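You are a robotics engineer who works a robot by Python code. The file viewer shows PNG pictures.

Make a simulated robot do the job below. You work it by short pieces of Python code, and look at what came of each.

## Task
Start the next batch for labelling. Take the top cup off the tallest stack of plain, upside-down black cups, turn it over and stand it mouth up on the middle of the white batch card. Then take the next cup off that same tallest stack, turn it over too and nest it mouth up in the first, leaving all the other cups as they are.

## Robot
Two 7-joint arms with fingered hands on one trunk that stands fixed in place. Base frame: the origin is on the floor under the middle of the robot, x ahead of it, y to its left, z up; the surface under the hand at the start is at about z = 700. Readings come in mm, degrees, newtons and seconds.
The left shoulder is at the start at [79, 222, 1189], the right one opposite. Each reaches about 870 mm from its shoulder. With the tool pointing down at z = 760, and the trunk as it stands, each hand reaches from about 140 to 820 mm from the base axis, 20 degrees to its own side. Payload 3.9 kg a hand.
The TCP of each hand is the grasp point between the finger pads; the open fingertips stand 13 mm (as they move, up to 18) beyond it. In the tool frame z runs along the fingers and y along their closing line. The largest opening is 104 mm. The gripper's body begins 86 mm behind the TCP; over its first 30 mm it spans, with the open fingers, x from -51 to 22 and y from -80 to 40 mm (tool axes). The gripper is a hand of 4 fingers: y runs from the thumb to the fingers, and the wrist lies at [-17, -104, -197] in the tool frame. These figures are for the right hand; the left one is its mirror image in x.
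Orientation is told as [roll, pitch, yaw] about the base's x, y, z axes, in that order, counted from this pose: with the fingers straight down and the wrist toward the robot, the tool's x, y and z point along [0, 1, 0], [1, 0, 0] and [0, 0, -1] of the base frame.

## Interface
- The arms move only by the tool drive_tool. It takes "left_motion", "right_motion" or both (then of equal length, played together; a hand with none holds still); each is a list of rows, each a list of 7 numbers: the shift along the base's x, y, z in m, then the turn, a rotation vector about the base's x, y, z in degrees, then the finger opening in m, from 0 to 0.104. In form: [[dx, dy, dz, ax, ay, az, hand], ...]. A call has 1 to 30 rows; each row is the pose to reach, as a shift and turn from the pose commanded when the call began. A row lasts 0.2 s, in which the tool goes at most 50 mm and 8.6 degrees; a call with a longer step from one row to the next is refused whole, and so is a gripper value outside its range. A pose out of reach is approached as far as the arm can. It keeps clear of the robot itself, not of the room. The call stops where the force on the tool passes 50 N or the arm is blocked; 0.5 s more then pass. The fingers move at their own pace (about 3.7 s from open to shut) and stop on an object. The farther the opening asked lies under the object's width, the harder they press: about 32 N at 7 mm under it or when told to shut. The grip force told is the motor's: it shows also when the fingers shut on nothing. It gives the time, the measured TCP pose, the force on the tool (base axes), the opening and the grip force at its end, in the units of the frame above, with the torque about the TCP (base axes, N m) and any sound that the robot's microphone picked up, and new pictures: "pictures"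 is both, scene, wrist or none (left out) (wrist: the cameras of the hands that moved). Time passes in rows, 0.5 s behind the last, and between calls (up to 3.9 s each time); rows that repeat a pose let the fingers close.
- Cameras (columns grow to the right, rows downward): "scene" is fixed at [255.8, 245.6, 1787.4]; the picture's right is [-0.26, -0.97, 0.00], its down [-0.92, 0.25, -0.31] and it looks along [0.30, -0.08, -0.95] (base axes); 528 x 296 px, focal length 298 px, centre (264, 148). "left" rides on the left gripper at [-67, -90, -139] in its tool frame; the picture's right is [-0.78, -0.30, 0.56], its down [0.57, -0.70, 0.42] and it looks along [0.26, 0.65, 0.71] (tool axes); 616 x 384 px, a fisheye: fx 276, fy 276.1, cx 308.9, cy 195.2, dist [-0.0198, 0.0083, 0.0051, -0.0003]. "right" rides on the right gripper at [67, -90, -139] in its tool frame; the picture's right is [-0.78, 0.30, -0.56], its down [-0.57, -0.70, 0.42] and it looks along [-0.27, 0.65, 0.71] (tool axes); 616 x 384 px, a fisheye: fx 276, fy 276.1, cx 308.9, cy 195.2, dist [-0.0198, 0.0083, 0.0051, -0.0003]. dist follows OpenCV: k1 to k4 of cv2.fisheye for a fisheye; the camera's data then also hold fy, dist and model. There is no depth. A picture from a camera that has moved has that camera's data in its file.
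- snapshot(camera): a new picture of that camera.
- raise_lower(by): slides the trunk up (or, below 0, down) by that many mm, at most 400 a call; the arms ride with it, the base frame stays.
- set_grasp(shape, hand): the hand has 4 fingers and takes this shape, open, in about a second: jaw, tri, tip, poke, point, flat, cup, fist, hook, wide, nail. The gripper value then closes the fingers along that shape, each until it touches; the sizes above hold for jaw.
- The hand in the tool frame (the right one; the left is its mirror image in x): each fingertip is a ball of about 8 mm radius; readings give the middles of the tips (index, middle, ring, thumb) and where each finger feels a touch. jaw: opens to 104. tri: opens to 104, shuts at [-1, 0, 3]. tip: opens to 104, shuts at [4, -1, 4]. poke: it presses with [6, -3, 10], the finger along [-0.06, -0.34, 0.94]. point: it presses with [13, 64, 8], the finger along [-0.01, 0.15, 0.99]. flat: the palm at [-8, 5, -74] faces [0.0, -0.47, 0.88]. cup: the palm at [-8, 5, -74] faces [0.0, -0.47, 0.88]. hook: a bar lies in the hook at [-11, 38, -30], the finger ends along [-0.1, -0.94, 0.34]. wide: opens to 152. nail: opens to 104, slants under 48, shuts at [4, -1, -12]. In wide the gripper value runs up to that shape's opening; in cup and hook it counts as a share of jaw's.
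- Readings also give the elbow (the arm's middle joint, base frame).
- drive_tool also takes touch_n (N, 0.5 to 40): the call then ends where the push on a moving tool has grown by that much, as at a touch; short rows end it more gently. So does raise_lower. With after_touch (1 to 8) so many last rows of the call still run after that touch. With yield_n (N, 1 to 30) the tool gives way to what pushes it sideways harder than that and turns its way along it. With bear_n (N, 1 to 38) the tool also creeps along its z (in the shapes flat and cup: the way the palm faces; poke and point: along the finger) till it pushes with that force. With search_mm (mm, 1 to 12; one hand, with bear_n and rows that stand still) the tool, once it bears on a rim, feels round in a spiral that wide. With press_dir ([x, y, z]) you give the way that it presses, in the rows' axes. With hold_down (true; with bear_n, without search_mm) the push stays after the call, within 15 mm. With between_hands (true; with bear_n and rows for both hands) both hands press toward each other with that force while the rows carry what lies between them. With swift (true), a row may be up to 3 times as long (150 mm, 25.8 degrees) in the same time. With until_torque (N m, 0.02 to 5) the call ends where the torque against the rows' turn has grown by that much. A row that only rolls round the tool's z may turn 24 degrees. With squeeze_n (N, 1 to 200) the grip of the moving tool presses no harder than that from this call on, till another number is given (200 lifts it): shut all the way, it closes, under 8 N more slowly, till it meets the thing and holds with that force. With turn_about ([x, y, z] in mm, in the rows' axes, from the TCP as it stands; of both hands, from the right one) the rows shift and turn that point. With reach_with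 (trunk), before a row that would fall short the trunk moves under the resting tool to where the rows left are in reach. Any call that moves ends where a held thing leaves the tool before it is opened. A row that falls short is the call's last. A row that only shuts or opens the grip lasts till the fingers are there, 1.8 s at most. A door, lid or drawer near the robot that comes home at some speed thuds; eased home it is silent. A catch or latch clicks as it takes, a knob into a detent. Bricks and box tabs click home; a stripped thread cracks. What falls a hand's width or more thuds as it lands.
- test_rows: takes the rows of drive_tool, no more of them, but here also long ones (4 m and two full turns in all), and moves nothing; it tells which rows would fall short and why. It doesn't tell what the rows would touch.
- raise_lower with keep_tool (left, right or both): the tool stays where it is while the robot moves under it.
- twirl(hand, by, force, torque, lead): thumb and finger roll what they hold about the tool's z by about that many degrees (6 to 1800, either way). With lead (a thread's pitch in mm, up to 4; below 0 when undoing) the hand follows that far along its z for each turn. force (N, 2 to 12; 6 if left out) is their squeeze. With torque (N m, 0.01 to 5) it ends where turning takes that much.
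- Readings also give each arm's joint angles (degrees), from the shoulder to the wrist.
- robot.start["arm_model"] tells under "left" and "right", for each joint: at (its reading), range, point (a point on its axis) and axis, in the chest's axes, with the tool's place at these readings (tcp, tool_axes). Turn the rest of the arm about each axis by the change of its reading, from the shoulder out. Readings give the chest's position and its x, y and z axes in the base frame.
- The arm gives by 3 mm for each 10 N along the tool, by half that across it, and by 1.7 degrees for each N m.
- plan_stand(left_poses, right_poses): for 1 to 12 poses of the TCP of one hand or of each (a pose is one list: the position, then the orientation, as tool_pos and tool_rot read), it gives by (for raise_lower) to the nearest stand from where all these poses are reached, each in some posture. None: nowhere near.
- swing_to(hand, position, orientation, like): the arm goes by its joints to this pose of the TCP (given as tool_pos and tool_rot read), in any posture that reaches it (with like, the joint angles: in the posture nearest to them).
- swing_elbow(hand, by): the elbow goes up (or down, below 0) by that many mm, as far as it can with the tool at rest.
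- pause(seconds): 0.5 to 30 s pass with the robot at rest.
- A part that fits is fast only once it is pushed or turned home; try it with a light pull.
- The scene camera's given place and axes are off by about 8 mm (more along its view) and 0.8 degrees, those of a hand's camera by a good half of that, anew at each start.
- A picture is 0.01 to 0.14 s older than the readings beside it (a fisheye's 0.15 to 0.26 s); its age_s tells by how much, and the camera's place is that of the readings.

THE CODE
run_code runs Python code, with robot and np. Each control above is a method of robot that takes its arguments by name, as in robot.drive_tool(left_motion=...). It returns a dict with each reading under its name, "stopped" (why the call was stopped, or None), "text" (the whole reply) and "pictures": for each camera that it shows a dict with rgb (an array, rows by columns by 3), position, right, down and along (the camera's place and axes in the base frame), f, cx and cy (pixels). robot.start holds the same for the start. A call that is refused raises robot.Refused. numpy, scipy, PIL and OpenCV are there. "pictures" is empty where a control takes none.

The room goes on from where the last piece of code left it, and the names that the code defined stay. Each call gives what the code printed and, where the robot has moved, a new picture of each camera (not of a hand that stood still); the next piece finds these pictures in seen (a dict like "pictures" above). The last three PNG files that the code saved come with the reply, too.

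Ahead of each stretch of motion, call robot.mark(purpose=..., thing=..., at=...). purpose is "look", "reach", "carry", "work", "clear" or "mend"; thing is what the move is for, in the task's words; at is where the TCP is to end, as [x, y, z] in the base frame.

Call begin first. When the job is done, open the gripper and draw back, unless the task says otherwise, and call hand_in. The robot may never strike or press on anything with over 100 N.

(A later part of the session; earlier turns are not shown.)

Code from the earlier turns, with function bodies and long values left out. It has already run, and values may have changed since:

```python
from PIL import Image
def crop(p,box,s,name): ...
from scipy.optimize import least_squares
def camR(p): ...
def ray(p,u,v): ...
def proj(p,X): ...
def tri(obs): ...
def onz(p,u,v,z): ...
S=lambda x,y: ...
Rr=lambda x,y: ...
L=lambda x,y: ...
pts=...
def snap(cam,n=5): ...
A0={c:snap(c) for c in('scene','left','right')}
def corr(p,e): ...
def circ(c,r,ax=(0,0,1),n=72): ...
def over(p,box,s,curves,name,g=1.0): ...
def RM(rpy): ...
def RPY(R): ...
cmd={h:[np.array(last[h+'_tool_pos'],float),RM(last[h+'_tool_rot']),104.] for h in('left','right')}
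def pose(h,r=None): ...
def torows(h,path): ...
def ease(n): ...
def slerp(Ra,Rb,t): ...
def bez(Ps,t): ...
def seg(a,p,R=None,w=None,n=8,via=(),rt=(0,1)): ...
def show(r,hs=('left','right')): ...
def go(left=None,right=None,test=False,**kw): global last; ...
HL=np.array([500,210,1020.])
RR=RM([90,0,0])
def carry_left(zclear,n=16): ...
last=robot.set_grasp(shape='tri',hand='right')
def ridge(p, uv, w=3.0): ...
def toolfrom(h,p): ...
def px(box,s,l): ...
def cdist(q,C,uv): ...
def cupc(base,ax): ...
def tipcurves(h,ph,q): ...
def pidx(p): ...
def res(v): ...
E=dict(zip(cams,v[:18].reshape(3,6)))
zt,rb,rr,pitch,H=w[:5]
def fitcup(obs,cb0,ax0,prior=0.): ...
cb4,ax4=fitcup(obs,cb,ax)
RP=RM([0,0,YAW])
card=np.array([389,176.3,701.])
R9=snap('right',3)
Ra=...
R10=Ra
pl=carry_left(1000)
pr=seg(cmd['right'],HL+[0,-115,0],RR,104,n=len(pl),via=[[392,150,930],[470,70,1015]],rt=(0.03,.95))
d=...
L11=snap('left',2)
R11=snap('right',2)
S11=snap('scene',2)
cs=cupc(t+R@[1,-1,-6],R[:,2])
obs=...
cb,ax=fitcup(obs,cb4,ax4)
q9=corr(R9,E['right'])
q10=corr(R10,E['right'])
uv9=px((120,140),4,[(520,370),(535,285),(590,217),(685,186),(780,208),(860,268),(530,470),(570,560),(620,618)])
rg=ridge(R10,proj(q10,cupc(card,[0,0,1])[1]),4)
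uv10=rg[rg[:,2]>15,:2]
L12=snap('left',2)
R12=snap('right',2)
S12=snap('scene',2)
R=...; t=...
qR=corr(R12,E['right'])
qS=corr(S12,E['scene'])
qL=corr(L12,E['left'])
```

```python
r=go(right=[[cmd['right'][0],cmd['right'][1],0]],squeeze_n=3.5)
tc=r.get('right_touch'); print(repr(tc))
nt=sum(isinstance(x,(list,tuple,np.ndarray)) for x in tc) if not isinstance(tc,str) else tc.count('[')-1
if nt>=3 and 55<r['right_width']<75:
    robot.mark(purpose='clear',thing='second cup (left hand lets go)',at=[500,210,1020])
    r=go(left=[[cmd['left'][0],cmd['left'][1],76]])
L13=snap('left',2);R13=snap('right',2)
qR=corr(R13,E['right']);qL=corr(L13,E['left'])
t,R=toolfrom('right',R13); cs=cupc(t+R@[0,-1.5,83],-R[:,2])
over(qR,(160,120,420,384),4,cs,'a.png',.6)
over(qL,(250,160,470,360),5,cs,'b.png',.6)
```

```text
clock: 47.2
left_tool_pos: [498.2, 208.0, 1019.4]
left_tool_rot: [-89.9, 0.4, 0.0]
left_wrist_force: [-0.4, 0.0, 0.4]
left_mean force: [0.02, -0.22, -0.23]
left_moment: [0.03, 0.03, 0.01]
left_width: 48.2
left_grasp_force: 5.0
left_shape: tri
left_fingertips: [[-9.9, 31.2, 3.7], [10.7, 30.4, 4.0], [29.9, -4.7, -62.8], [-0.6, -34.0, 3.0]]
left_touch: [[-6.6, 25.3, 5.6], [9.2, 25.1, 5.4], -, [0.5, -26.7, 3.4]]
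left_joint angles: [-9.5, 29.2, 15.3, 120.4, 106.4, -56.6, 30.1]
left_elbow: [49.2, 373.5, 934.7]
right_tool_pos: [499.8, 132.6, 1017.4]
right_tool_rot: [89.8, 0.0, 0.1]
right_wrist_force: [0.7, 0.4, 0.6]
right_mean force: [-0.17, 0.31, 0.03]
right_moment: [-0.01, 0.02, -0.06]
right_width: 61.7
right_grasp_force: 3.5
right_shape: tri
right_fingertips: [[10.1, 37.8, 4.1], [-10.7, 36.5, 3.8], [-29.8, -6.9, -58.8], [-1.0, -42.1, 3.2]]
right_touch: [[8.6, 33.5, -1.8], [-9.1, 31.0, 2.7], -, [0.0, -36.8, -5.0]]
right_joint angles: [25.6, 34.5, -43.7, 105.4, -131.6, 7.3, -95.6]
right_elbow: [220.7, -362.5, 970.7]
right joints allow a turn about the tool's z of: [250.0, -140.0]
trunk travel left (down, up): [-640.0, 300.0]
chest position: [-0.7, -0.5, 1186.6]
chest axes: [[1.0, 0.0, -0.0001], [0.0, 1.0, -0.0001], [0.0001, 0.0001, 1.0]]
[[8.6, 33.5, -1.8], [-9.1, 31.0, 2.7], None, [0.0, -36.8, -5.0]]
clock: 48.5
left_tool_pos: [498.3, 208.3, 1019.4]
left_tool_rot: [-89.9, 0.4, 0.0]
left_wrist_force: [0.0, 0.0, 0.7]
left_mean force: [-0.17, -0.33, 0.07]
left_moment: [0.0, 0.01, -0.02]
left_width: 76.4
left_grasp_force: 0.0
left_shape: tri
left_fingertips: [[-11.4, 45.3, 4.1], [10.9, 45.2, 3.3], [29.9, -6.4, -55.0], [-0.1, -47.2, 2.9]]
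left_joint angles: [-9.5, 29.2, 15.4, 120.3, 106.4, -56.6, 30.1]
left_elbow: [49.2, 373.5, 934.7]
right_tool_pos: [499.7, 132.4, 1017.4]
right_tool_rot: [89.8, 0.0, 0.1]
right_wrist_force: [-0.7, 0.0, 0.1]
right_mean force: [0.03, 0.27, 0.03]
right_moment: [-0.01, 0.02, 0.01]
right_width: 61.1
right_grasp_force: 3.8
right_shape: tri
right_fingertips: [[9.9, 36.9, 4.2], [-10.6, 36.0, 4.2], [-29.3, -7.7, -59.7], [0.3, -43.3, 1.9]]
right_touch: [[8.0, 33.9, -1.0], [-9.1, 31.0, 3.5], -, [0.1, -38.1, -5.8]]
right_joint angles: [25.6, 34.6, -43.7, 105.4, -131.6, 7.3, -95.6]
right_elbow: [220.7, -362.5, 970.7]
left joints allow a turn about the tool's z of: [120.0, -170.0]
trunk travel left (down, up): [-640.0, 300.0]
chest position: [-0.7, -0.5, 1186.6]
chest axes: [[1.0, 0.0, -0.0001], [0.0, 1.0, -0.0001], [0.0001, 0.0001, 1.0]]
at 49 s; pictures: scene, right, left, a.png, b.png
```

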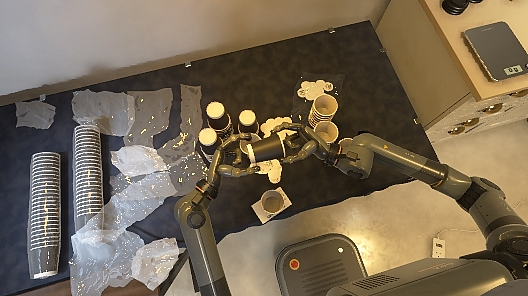

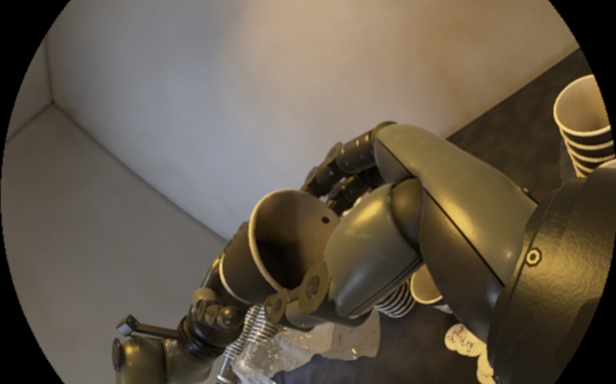

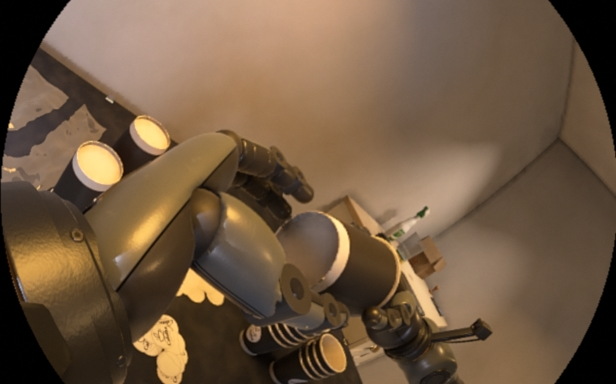

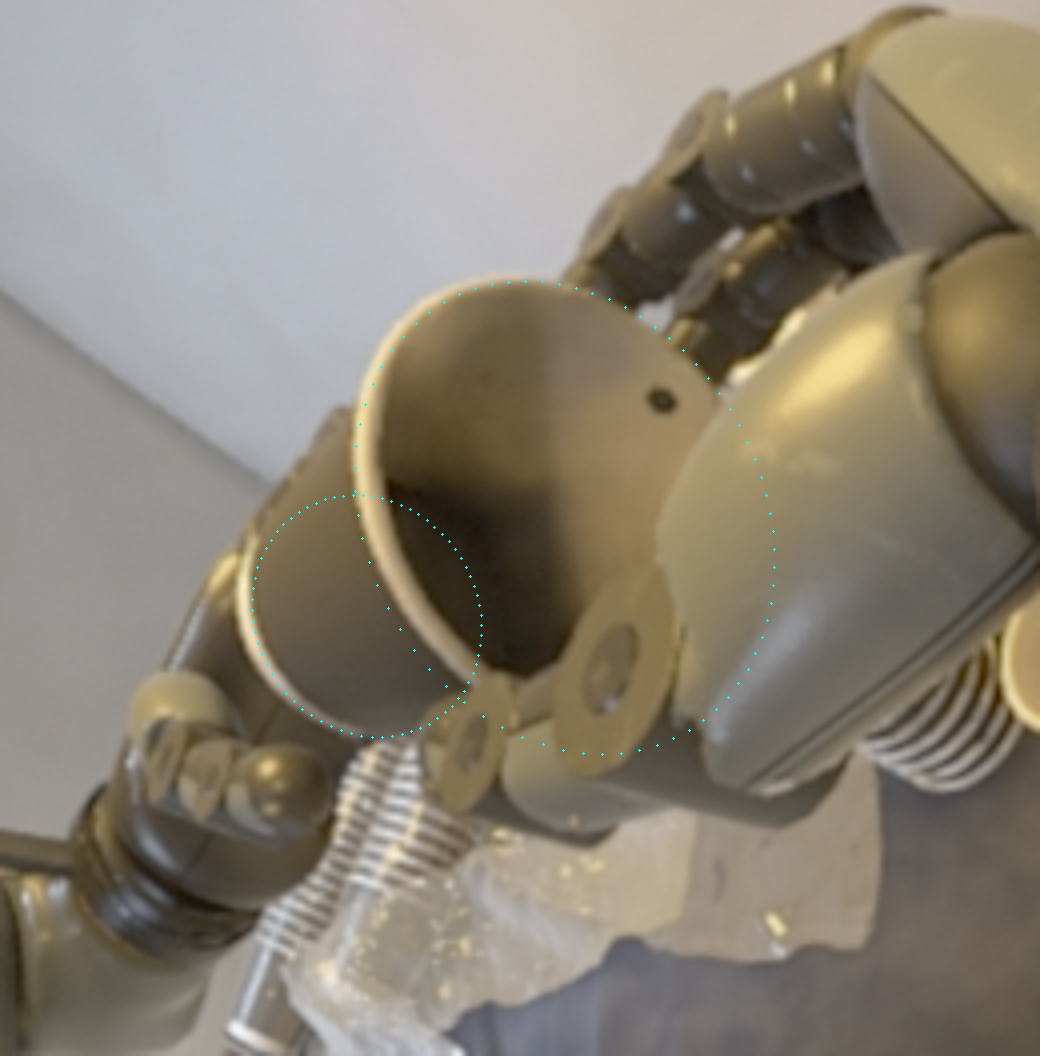

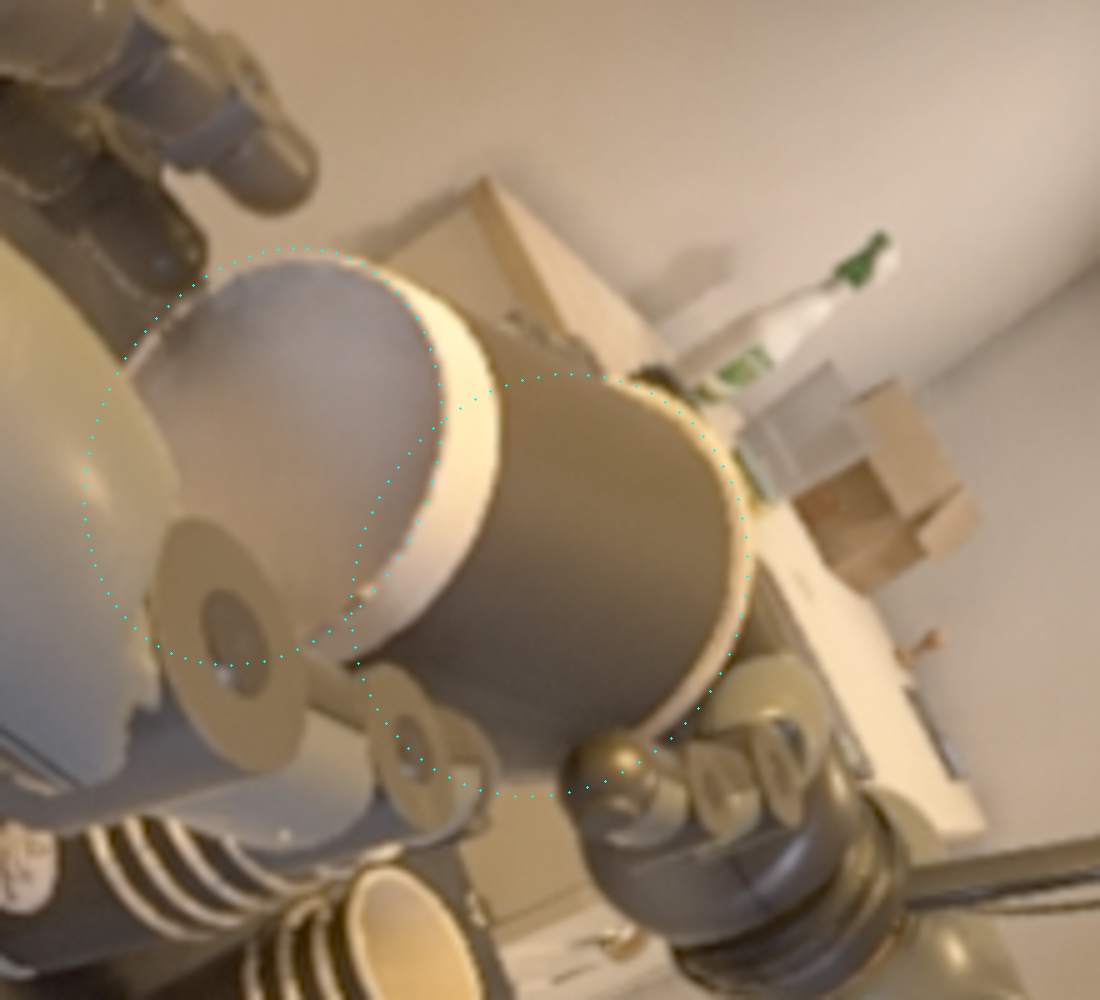

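```python
N=19
pl=seg(cmd['left'],[500,350,1050],None,104,n=8,via=[[500,290,1020]]); pl+= [pl[-1]]*(N-8)
pr=[list(cmd['right'])]*2+seg(cmd['right'],[389.5,176,888],RP,0,n=N-2,via=[[460,120,1010],[389.5,176,975]],rt=(0,.92))
go(left=pl,right=pr,test=True)
robot.mark(purpose='carry',thing='second cup, mouth up into the first cup on the batch card',at=[389,176,799])
r=go(left=pl,right=pr)
R14=snap('right',3); qR=corr(R14,E['right']); t,R=toolfrom('right',R14); print(t,RPY(R),'base',t+R@[0,-2,83])
cup1=np.array([386.5,176,704.])
over(qR,(120,140,400,384),5,cupc(t+R@[0,-2,83],-R[:,2])+cupc(cup1,[0,0,1]),'a.png',.7)
```

```text
every row is in reach
left fingertips at the last pose, as now bent (base frame): [[545.0, 345.0, 1061.0], [544.0, 345.0, 1039.0], [492.0, 404.0, 1020.0], [452.0, 346.0, 1050.0]]
right fingertips at the last pose, as now bent (base frame): [[416.0, 203.0, 884.0], [426.0, 184.0, 884.0], [398.0, 146.0, 948.0], [352.0, 154.0, 886.0]]
clock: 52.7
left_tool_pos: [500.3, 350.3, 1050.9]
left_tool_rot: [-89.9, 0.4, 0.0]
left_wrist_force: [0.1, 0.3, 0.6]
left_moment: [0.01, -0.01, -0.01]
left_width: 97.2
left_grasp_force: 0.2
left_shape: tri
left_fingertips: [[-12.2, 58.6, 2.8], [11.1, 59.8, 3.7], [30.2, -6.6, -54.2], [0.5, -59.8, 1.0]]
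left_joint angles: [-3.9, 37.7, 31.1, 102.4, 119.6, -73.1, 26.5]
left_elbow: [75.8, 410.0, 967.3]
right_tool_pos: [389.9, 175.8, 886.9]
right_tool_rot: [0.1, -0.1, 30.0]
right_wrist_force: [0.6, 0.8, 0.6]
right_moment: [-0.05, 0.0, 0.0]
right_width: 61.1
right_grasp_force: 3.5
right_shape: tri
right_fingertips: [[9.9, 36.9, 4.2], [-10.6, 36.0, 4.2], [-29.3, -7.7, -59.7], [0.3, -43.3, 1.9]]
right_touch: [[7.9, 32.6, -1.0], [-8.6, 31.0, 2.9], -, [-0.2, -38.1, -5.5]]
right_joint angles: [65.7, 18.5, -69.4, 104.9, -145.3, 80.5, -114.9]
right_elbow: [358.8, -231.2, 1088.1]
left joints allow a turn about the tool's z of: [90.0, -120.0]
right joints allow a turn about the tool's z of: [110.0, -40.0]
trunk travel left (down, up): [-640.0, 300.0]
chest position: [-0.7, -0.2, 1186.5]
chest axes: [[1.0, 0.0, -0.0001], [0.0, 1.0, -0.0004], [0.0001, 0.0004, 1.0]]
[390.43 177.3  887.83] [ 0.06 -0.2  30.  ] base [388.91 176.52 804.82]
at 54 s; pictures: scene, right, left, a.png
```

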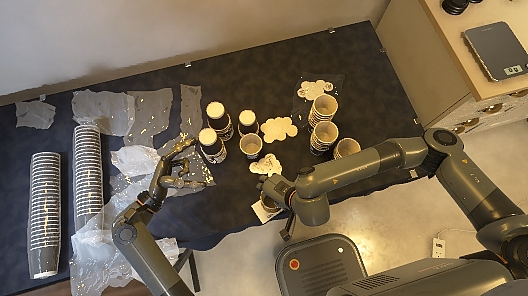

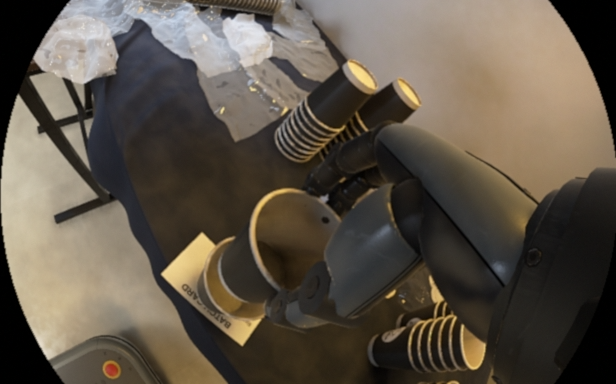

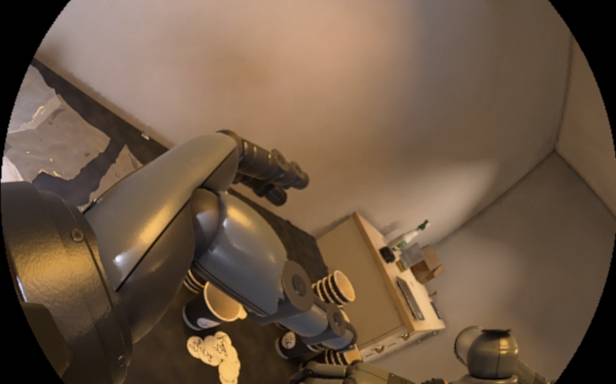

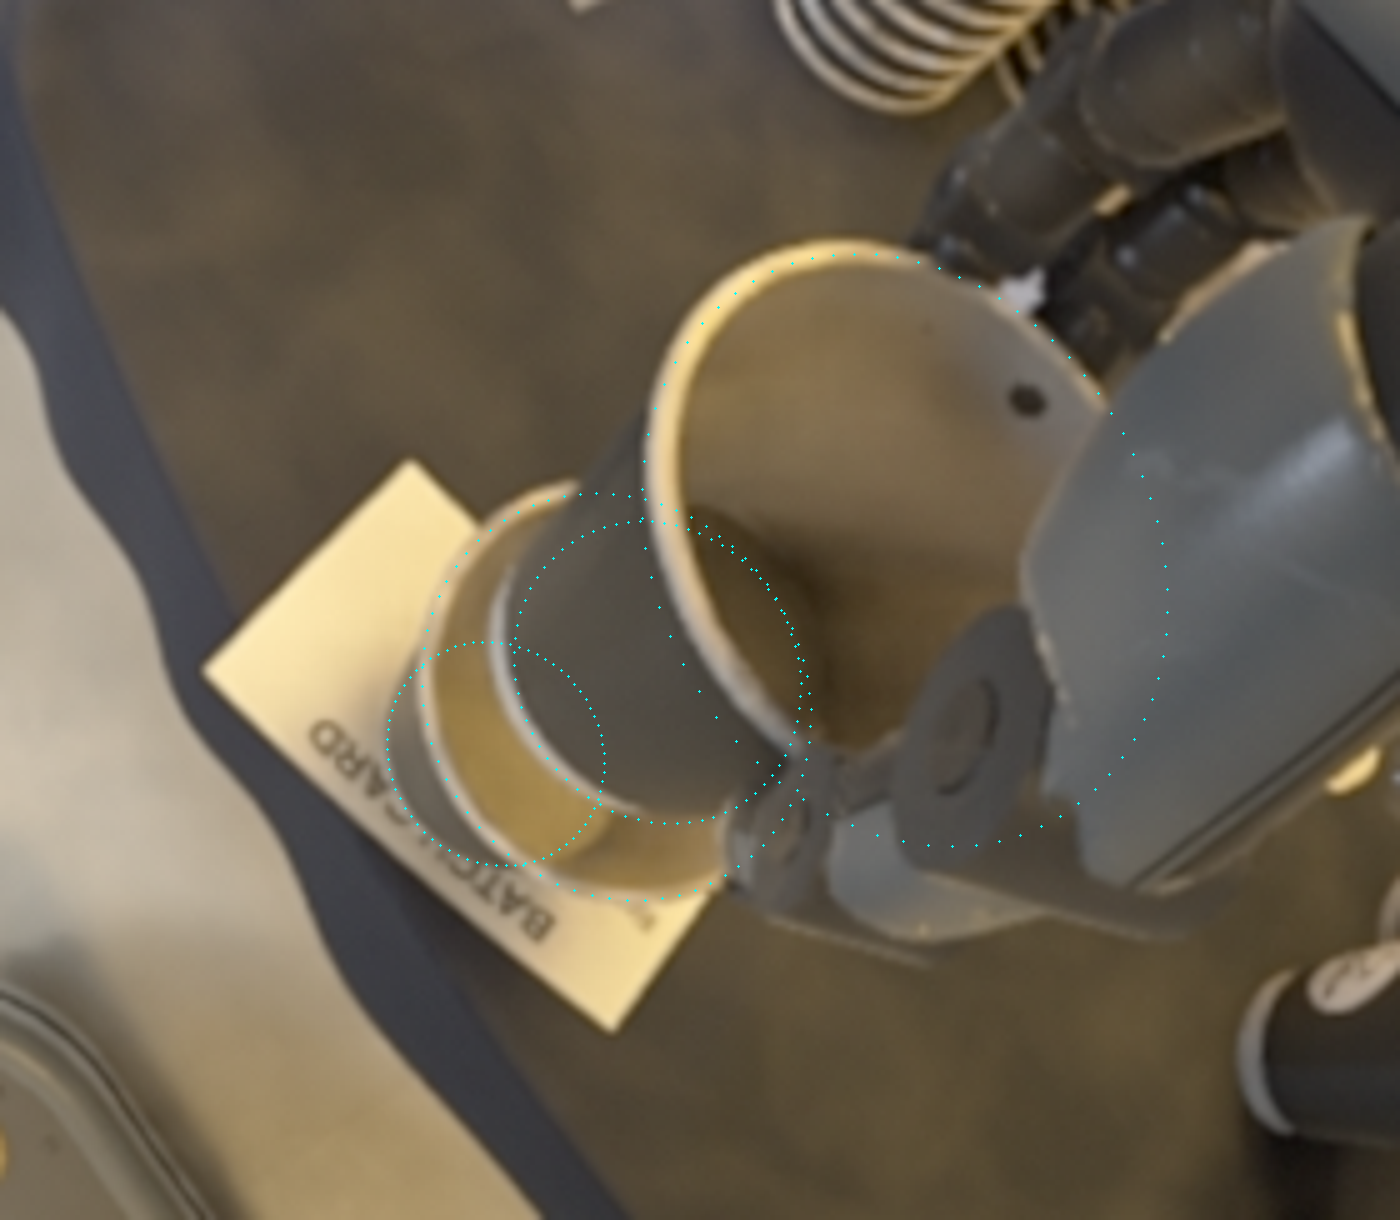

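```python
zs=list(np.arange(883,807,-5.))+[805,803,801,799.5,798,796.5,795]
pr=[[np.array([389,175.5,z]),RP,0] for z in zs]; print(len(pr))
r=go(right=pr,touch_n=1.5)
R15=snap('right',3); qR=corr(R15,E['right']); t,R=toolfrom('right',R15); print(t,RPY(R))
over(qR,(120,140,400,384),5,cupc(cup1,[0,0,1])+cupc(cup1+[0,0,16],[0,0,1])[1:],'a.png',.7)
```

```text
23
clock: 59.9
left_tool_pos: [500.2, 350.1, 1051.0]
left_tool_rot: [-89.9, 0.4, 0.0]
left_wrist_force: [0.1, -0.7, -0.2]
left_moment: [0.0, -0.01, -0.01]
left_width: 97.2
left_grasp_force: 0.1
left_shape: tri
left_fingertips: [[-12.2, 58.6, 2.8], [11.1, 59.8, 3.7], [30.2, -6.6, -54.2], [0.5, -59.8, 1.0]]
left_joint angles: [-3.9, 37.7, 31.1, 102.4, 119.6, -73.1, 26.5]
left_elbow: [75.8, 410.0, 967.3]
right_tool_pos: [388.5, 175.4, 805.1]
right_tool_rot: [0.1, -0.1, 30.0]
right_wrist_force: [-0.4, 0.3, 0.4]
right_moment: [-0.01, -0.03, 0.0]
right_width: 61.7
right_grasp_force: 3.4
right_shape: tri
right_fingertips: [[10.6, 38.0, 3.9], [-11.2, 36.6, 3.8], [-29.4, -6.2, -61.8], [0.0, -43.6, 2.6]]
right_touch: [[7.7, 34.3, -1.8], [-8.8, 31.5, 3.7], -, [0.5, -37.5, -5.9]]
right_joint angles: [60.5, 16.8, -77.1, 99.1, -152.9, 72.4, -112.1]
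right_elbow: [341.5, -227.0, 1057.3]
right joints allow a turn about the tool's z of: [90.0, -40.0]
trunk travel left (down, up): [-640.0, 300.0]
chest position: [-0.8, -0.4, 1186.4]
chest axes: [[1.0, 0.0, -0.0001], [0.0, 1.0, -0.0002], [0.0001, 0.0002, 1.0]]
stopped in row 19 (right hand): the force on the tool changed by as much as was asked; the commanded pose now lies on the row's line, as far along as the tool got
[387.39 175.49 804.89] [ 0.06 -0.17 30.01]
at 61 s; pictures: scene, right, a.png
```

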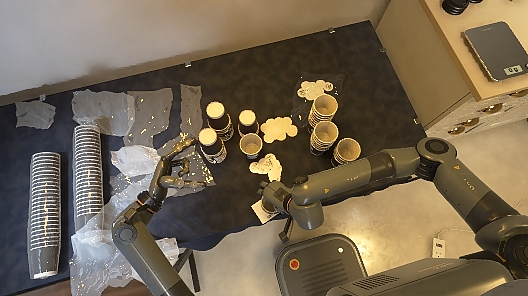

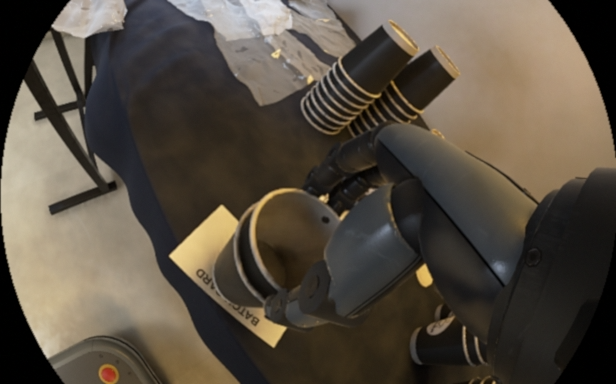

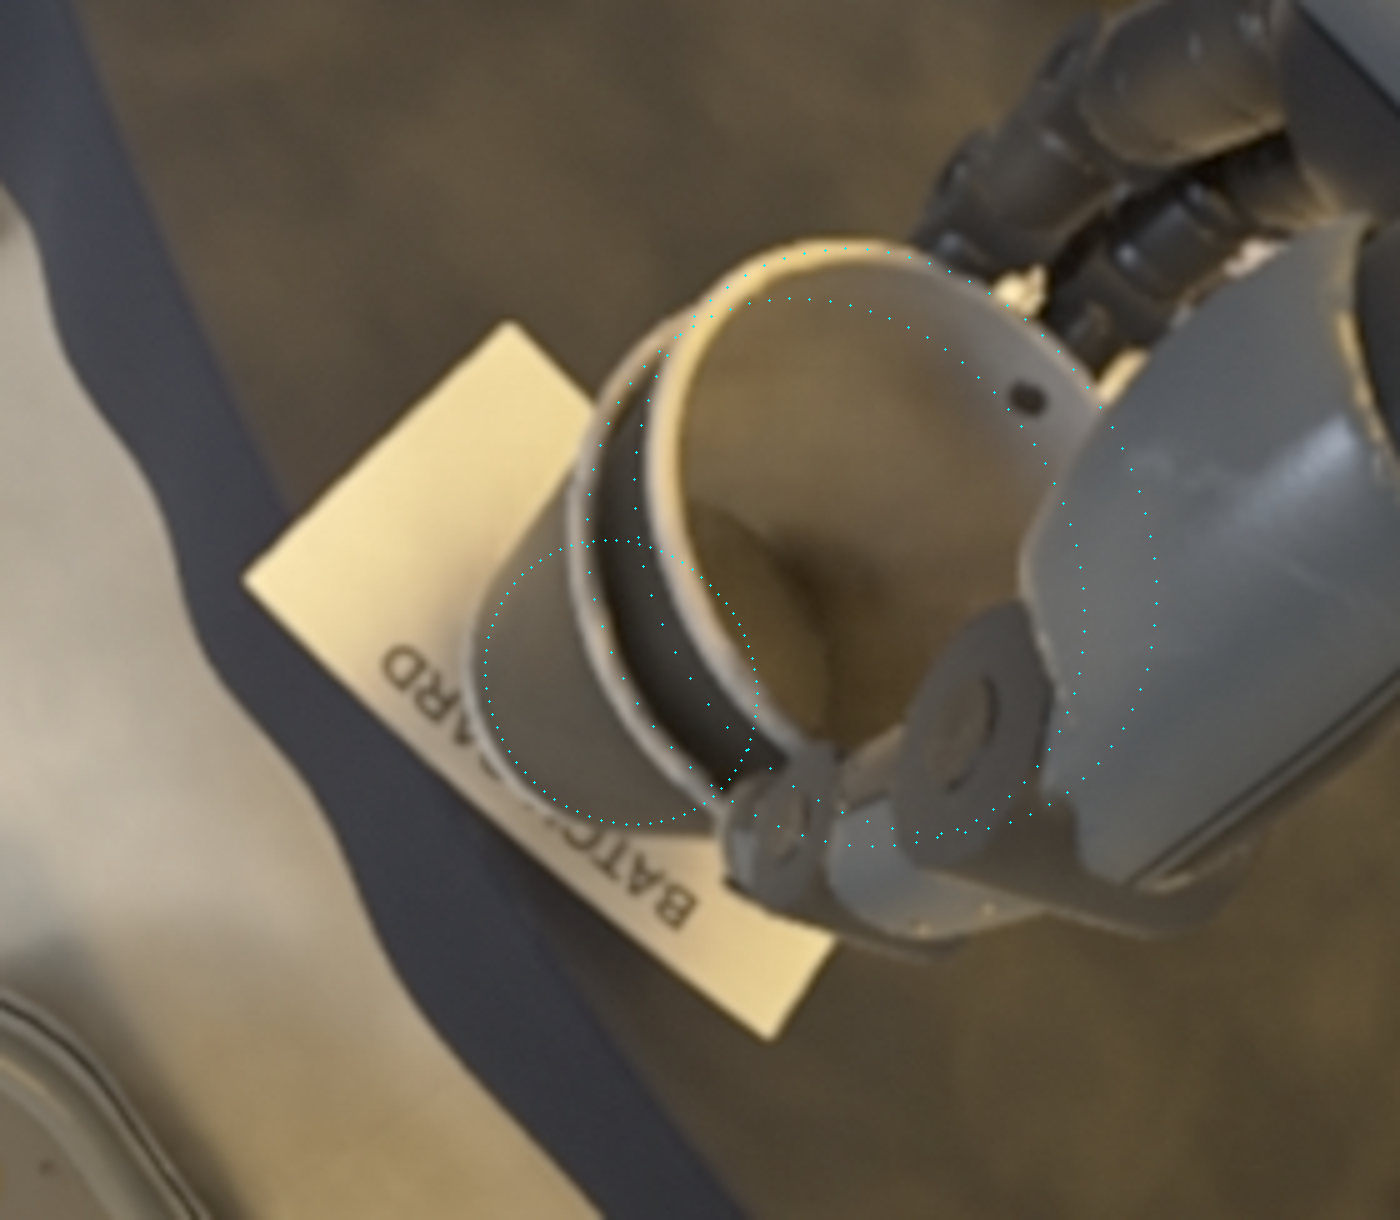

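```python
cmd['right']=[np.array([389,175.5,805.]),RP,0]
robot.mark(purpose='clear',thing='second cup, nested in the first',at=[389,175.5,805])
r=go(right=[[cmd['right'][0],RP,98]])
R16=snap('right',3); qR=corr(R16,E['right']); t,R=toolfrom('right',R16); print(t,RPY(R))
over(qR,(120,140,400,384),5,cupc(cup1,[0,0,1])+cupc(cup1+[0,0,16],[0,0,1])[1:],'a.png',.7)
```

```text
clock: 63.4
left_tool_pos: [500.2, 350.1, 1051.0]
left_tool_rot: [-89.9, 0.4, 0.0]
left_wrist_force: [-1.1, -0.2, 0.4]
left_mean force: [-0.03, -0.03, -0.09]
left_moment: [0.02, 0.03, 0.0]
left_width: 97.2
left_grasp_force: 0.0
left_shape: tri
left_fingertips: [[-12.2, 58.6, 2.8], [11.1, 59.8, 3.7], [30.2, -6.6, -54.2], [0.5, -59.8, 1.0]]
left_joint angles: [-3.9, 37.7, 31.1, 102.4, 119.6, -73.1, 26.5]
left_elbow: [75.8, 410.0, 967.3]
right_tool_pos: [388.9, 173.6, 804.6]
right_tool_rot: [0.2, -0.1, 30.0]
right_wrist_force: [-0.2, -0.7, -0.3]
right_mean force: [-0.12, 0.08, 0.09]
right_moment: [0.06, 0.03, -0.01]
right_width: 92.0
right_grasp_force: 0.1
right_shape: tri
right_fingertips: [[12.1, 55.4, 4.8], [-11.4, 55.5, 4.0], [-30.0, -6.6, -54.6], [0.0, -56.8, 2.3]]
right_joint angles: [60.4, 16.9, -77.1, 99.3, -152.9, 72.4, -112.1]
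right_elbow: [341.5, -227.0, 1057.3]
right joints allow a turn about the tool's z of: [90.0, -40.0]
trunk travel left (down, up): [-640.0, 300.0]
chest position: [-0.7, -0.4, 1186.4]
chest axes: [[1.0, 0.0, -0.0001], [0.0, 1.0, -0.0002], [0.0001, 0.0002, 1.0]]
[387.65 175.64 804.26] [ 0.07 -0.17 30.03]
at 64 s; pictures: scene, right, a.png
```

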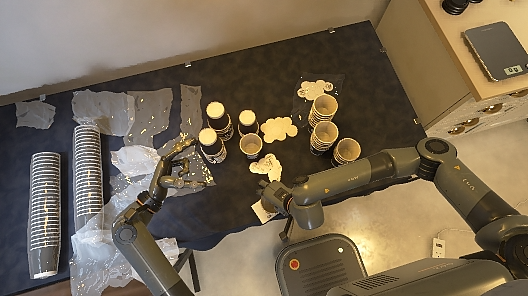

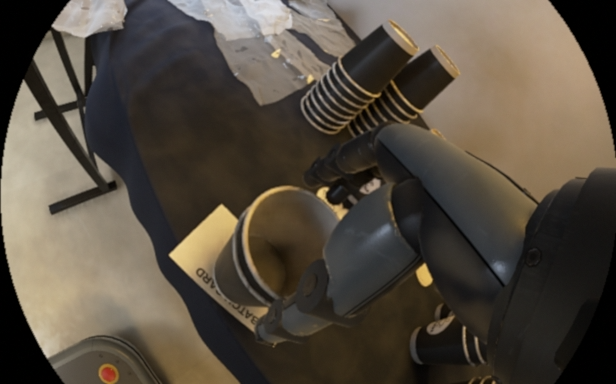

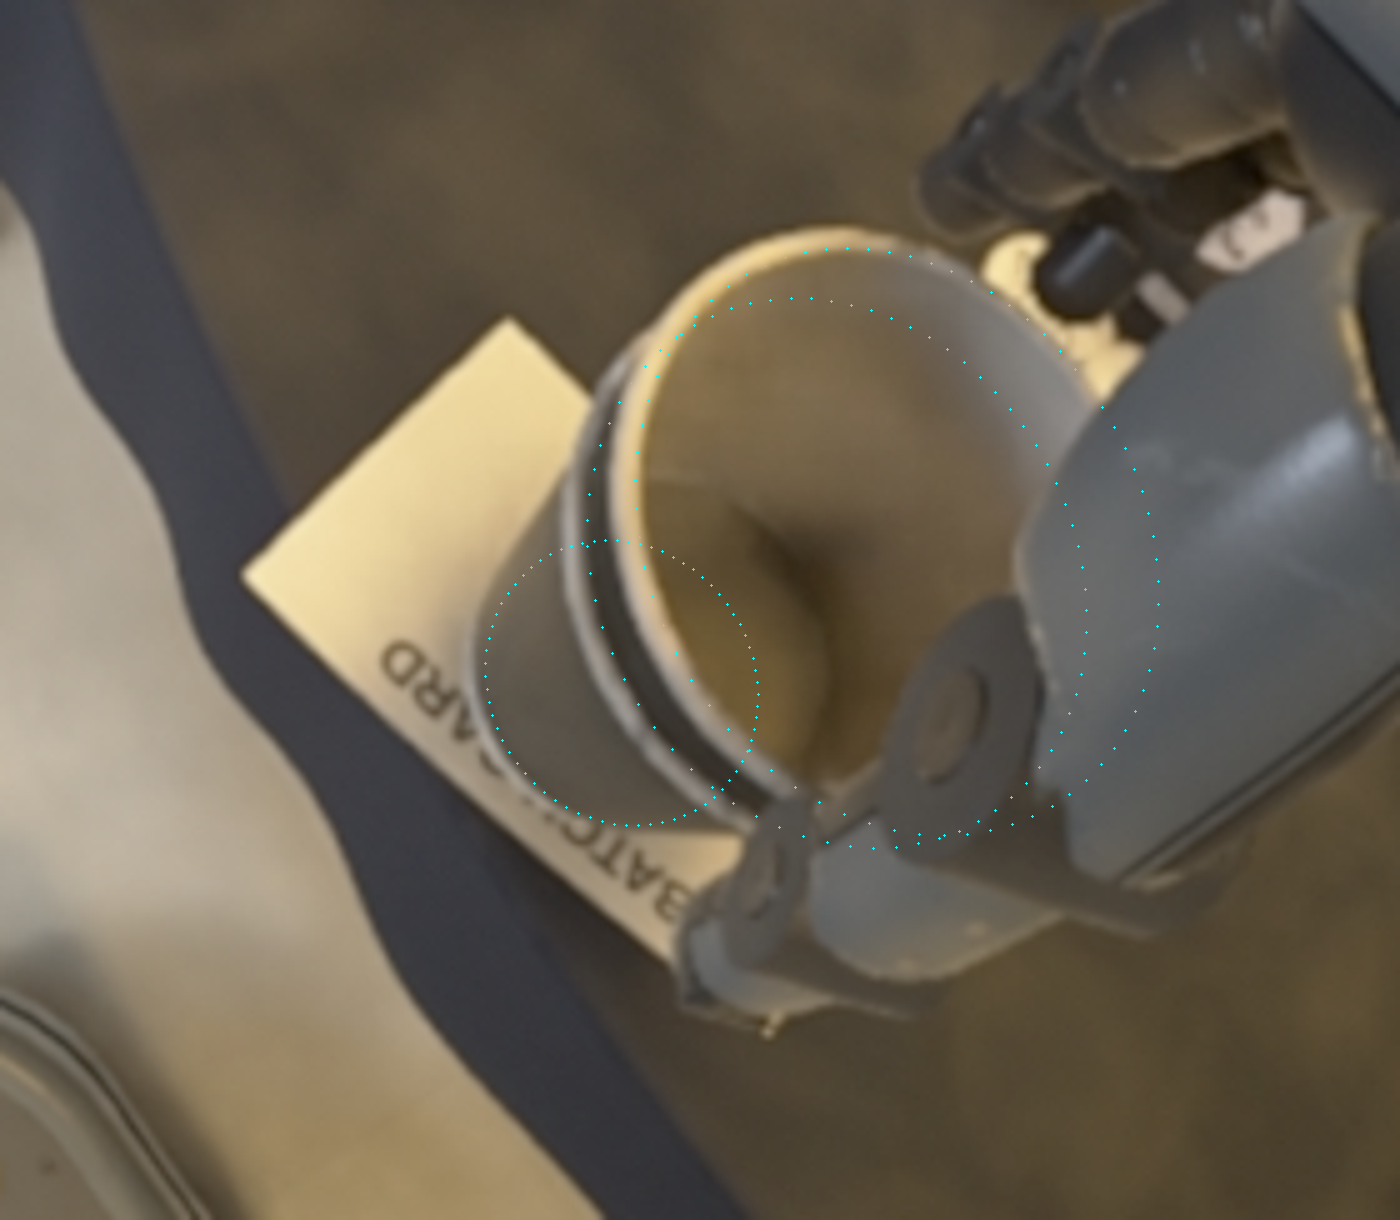

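```python
robot.mark(purpose='clear',thing='the two nested cups on the batch card',at=[400,50,990])
pr=seg(cmd['right'],[400,50,990],RP,104,n=12,via=[[389,175.5,880],[389,175.5,960]])
r=go(right=pr)
R17=snap('right',3);S17=snap('scene',4)
qR=corr(R17,E['right'])
over(qR,(40,40,400,384),4,[],'a.png',.8)
im=np.hstack([A0['scene']['rgb'][70:240,180:380],S17['rgb'][70:240,180:380]]).astype(np.uint8)
Image.fromarray(im).resize((400*4,170*4),Image.BICUBIC).save('b.png')
qS=corr(S17,E['scene']); cc=np.mean([onz(qS,*pts[k][0][1:],702) for k in('c1','c2','c3','c4')],0)
over(qS,(240,175,305,235),14,[circ(cc+[0,0,103],rr)],'c.png',.8)
```

```text
clock: 67.5
left_tool_pos: [500.2, 350.0, 1051.0]
left_tool_rot: [-89.9, 0.4, 0.0]
left_wrist_force: [0.5, 0.5, 0.1]
left_moment: [-0.02, 0.02, 0.02]
left_width: 97.2
left_grasp_force: 0.1
left_shape: tri
left_fingertips: [[-12.2, 58.6, 2.8], [11.1, 59.8, 3.7], [30.2, -6.6, -54.2], [0.5, -59.8, 1.0]]
left_joint angles: [-3.9, 37.8, 31.1, 102.5, 119.6, -73.1, 26.6]
left_elbow: [74.6, 411.3, 966.6]
right_tool_pos: [399.9, 52.2, 990.5]
right_tool_rot: [0.2, -0.1, 30.0]
right_wrist_force: [-0.2, 0.1, -0.6]
right_moment: [0.0, 0.02, 0.01]
right_width: 101.6
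right_grasp_force: 0.1
right_shape: tri
right_fingertips: [[12.3, 58.3, 3.1], [-11.1, 60.4, 3.7], [-30.0, -6.6, -54.6], [0.1, -60.5, 1.0]]
right_joint angles: [65.7, 45.1, -55.1, 125.8, -127.1, 83.4, -122.1]
right_elbow: [339.0, -355.2, 1141.8]
right joints allow a turn about the tool's z of: [310.0, -30.0]
trunk travel left (down, up): [-640.0, 300.0]
chest position: [-0.7, -0.5, 1185.8]
chest axes: [[1.0, -0.0001, -0.0002], [0.0001, 1.0, -0.0001], [0.0002, 0.0001, 1.0]]
at 69 s; pictures: scene, right, a.png, b.png, c.png
```

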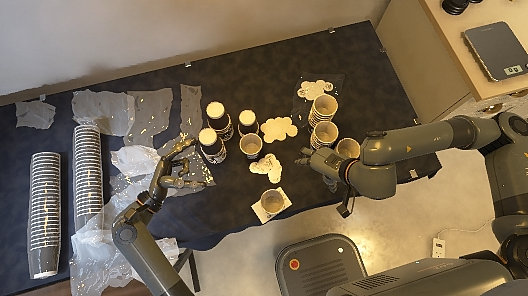

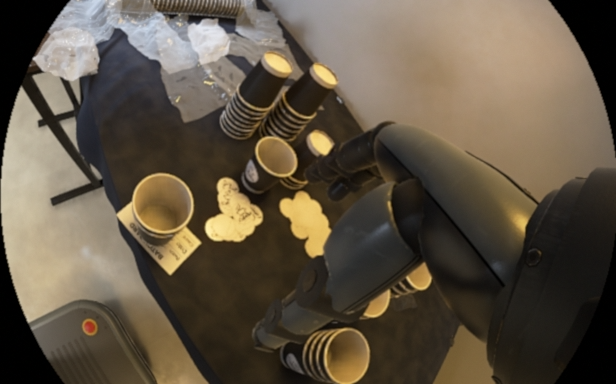

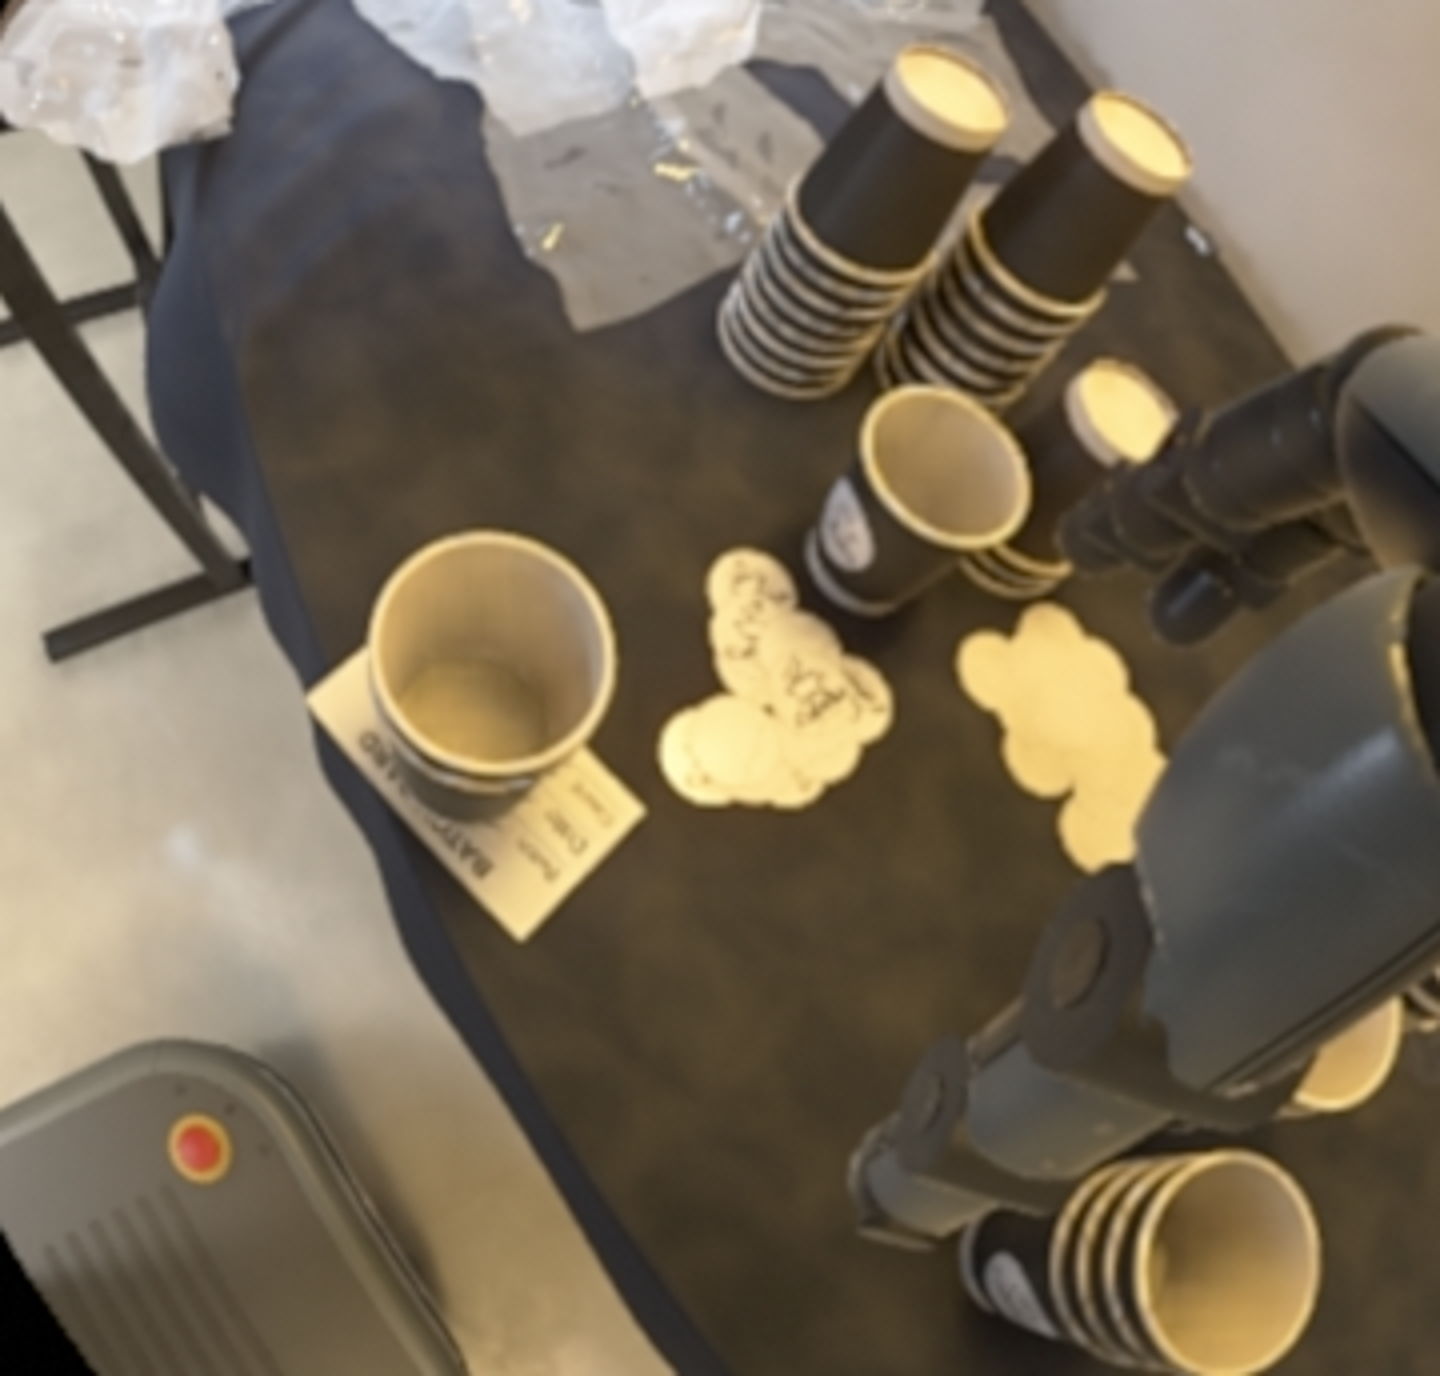

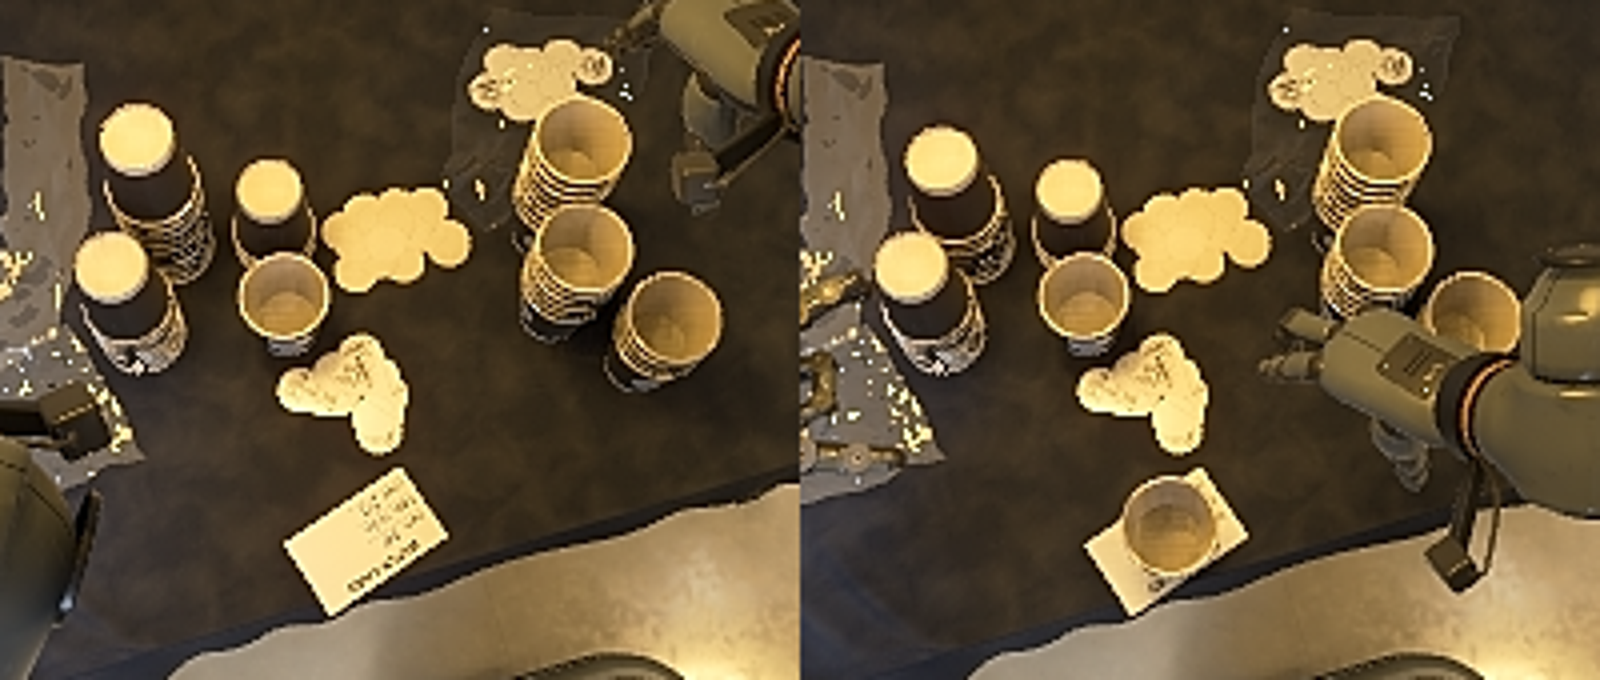

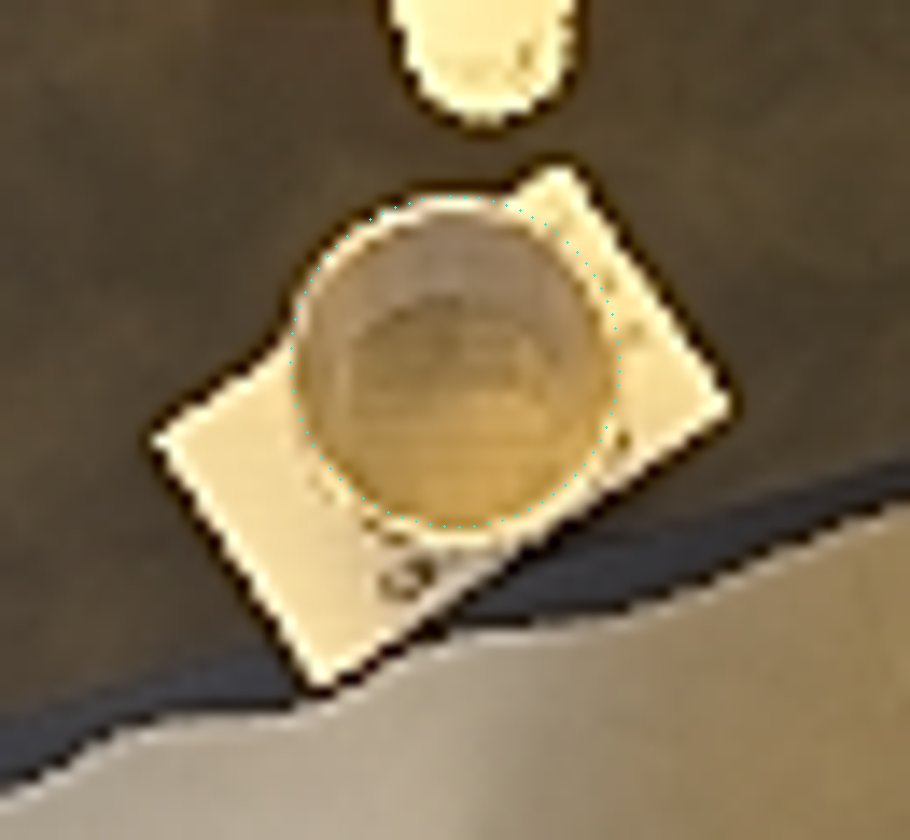

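Request:
hand_in()

```text
Handed in.
```

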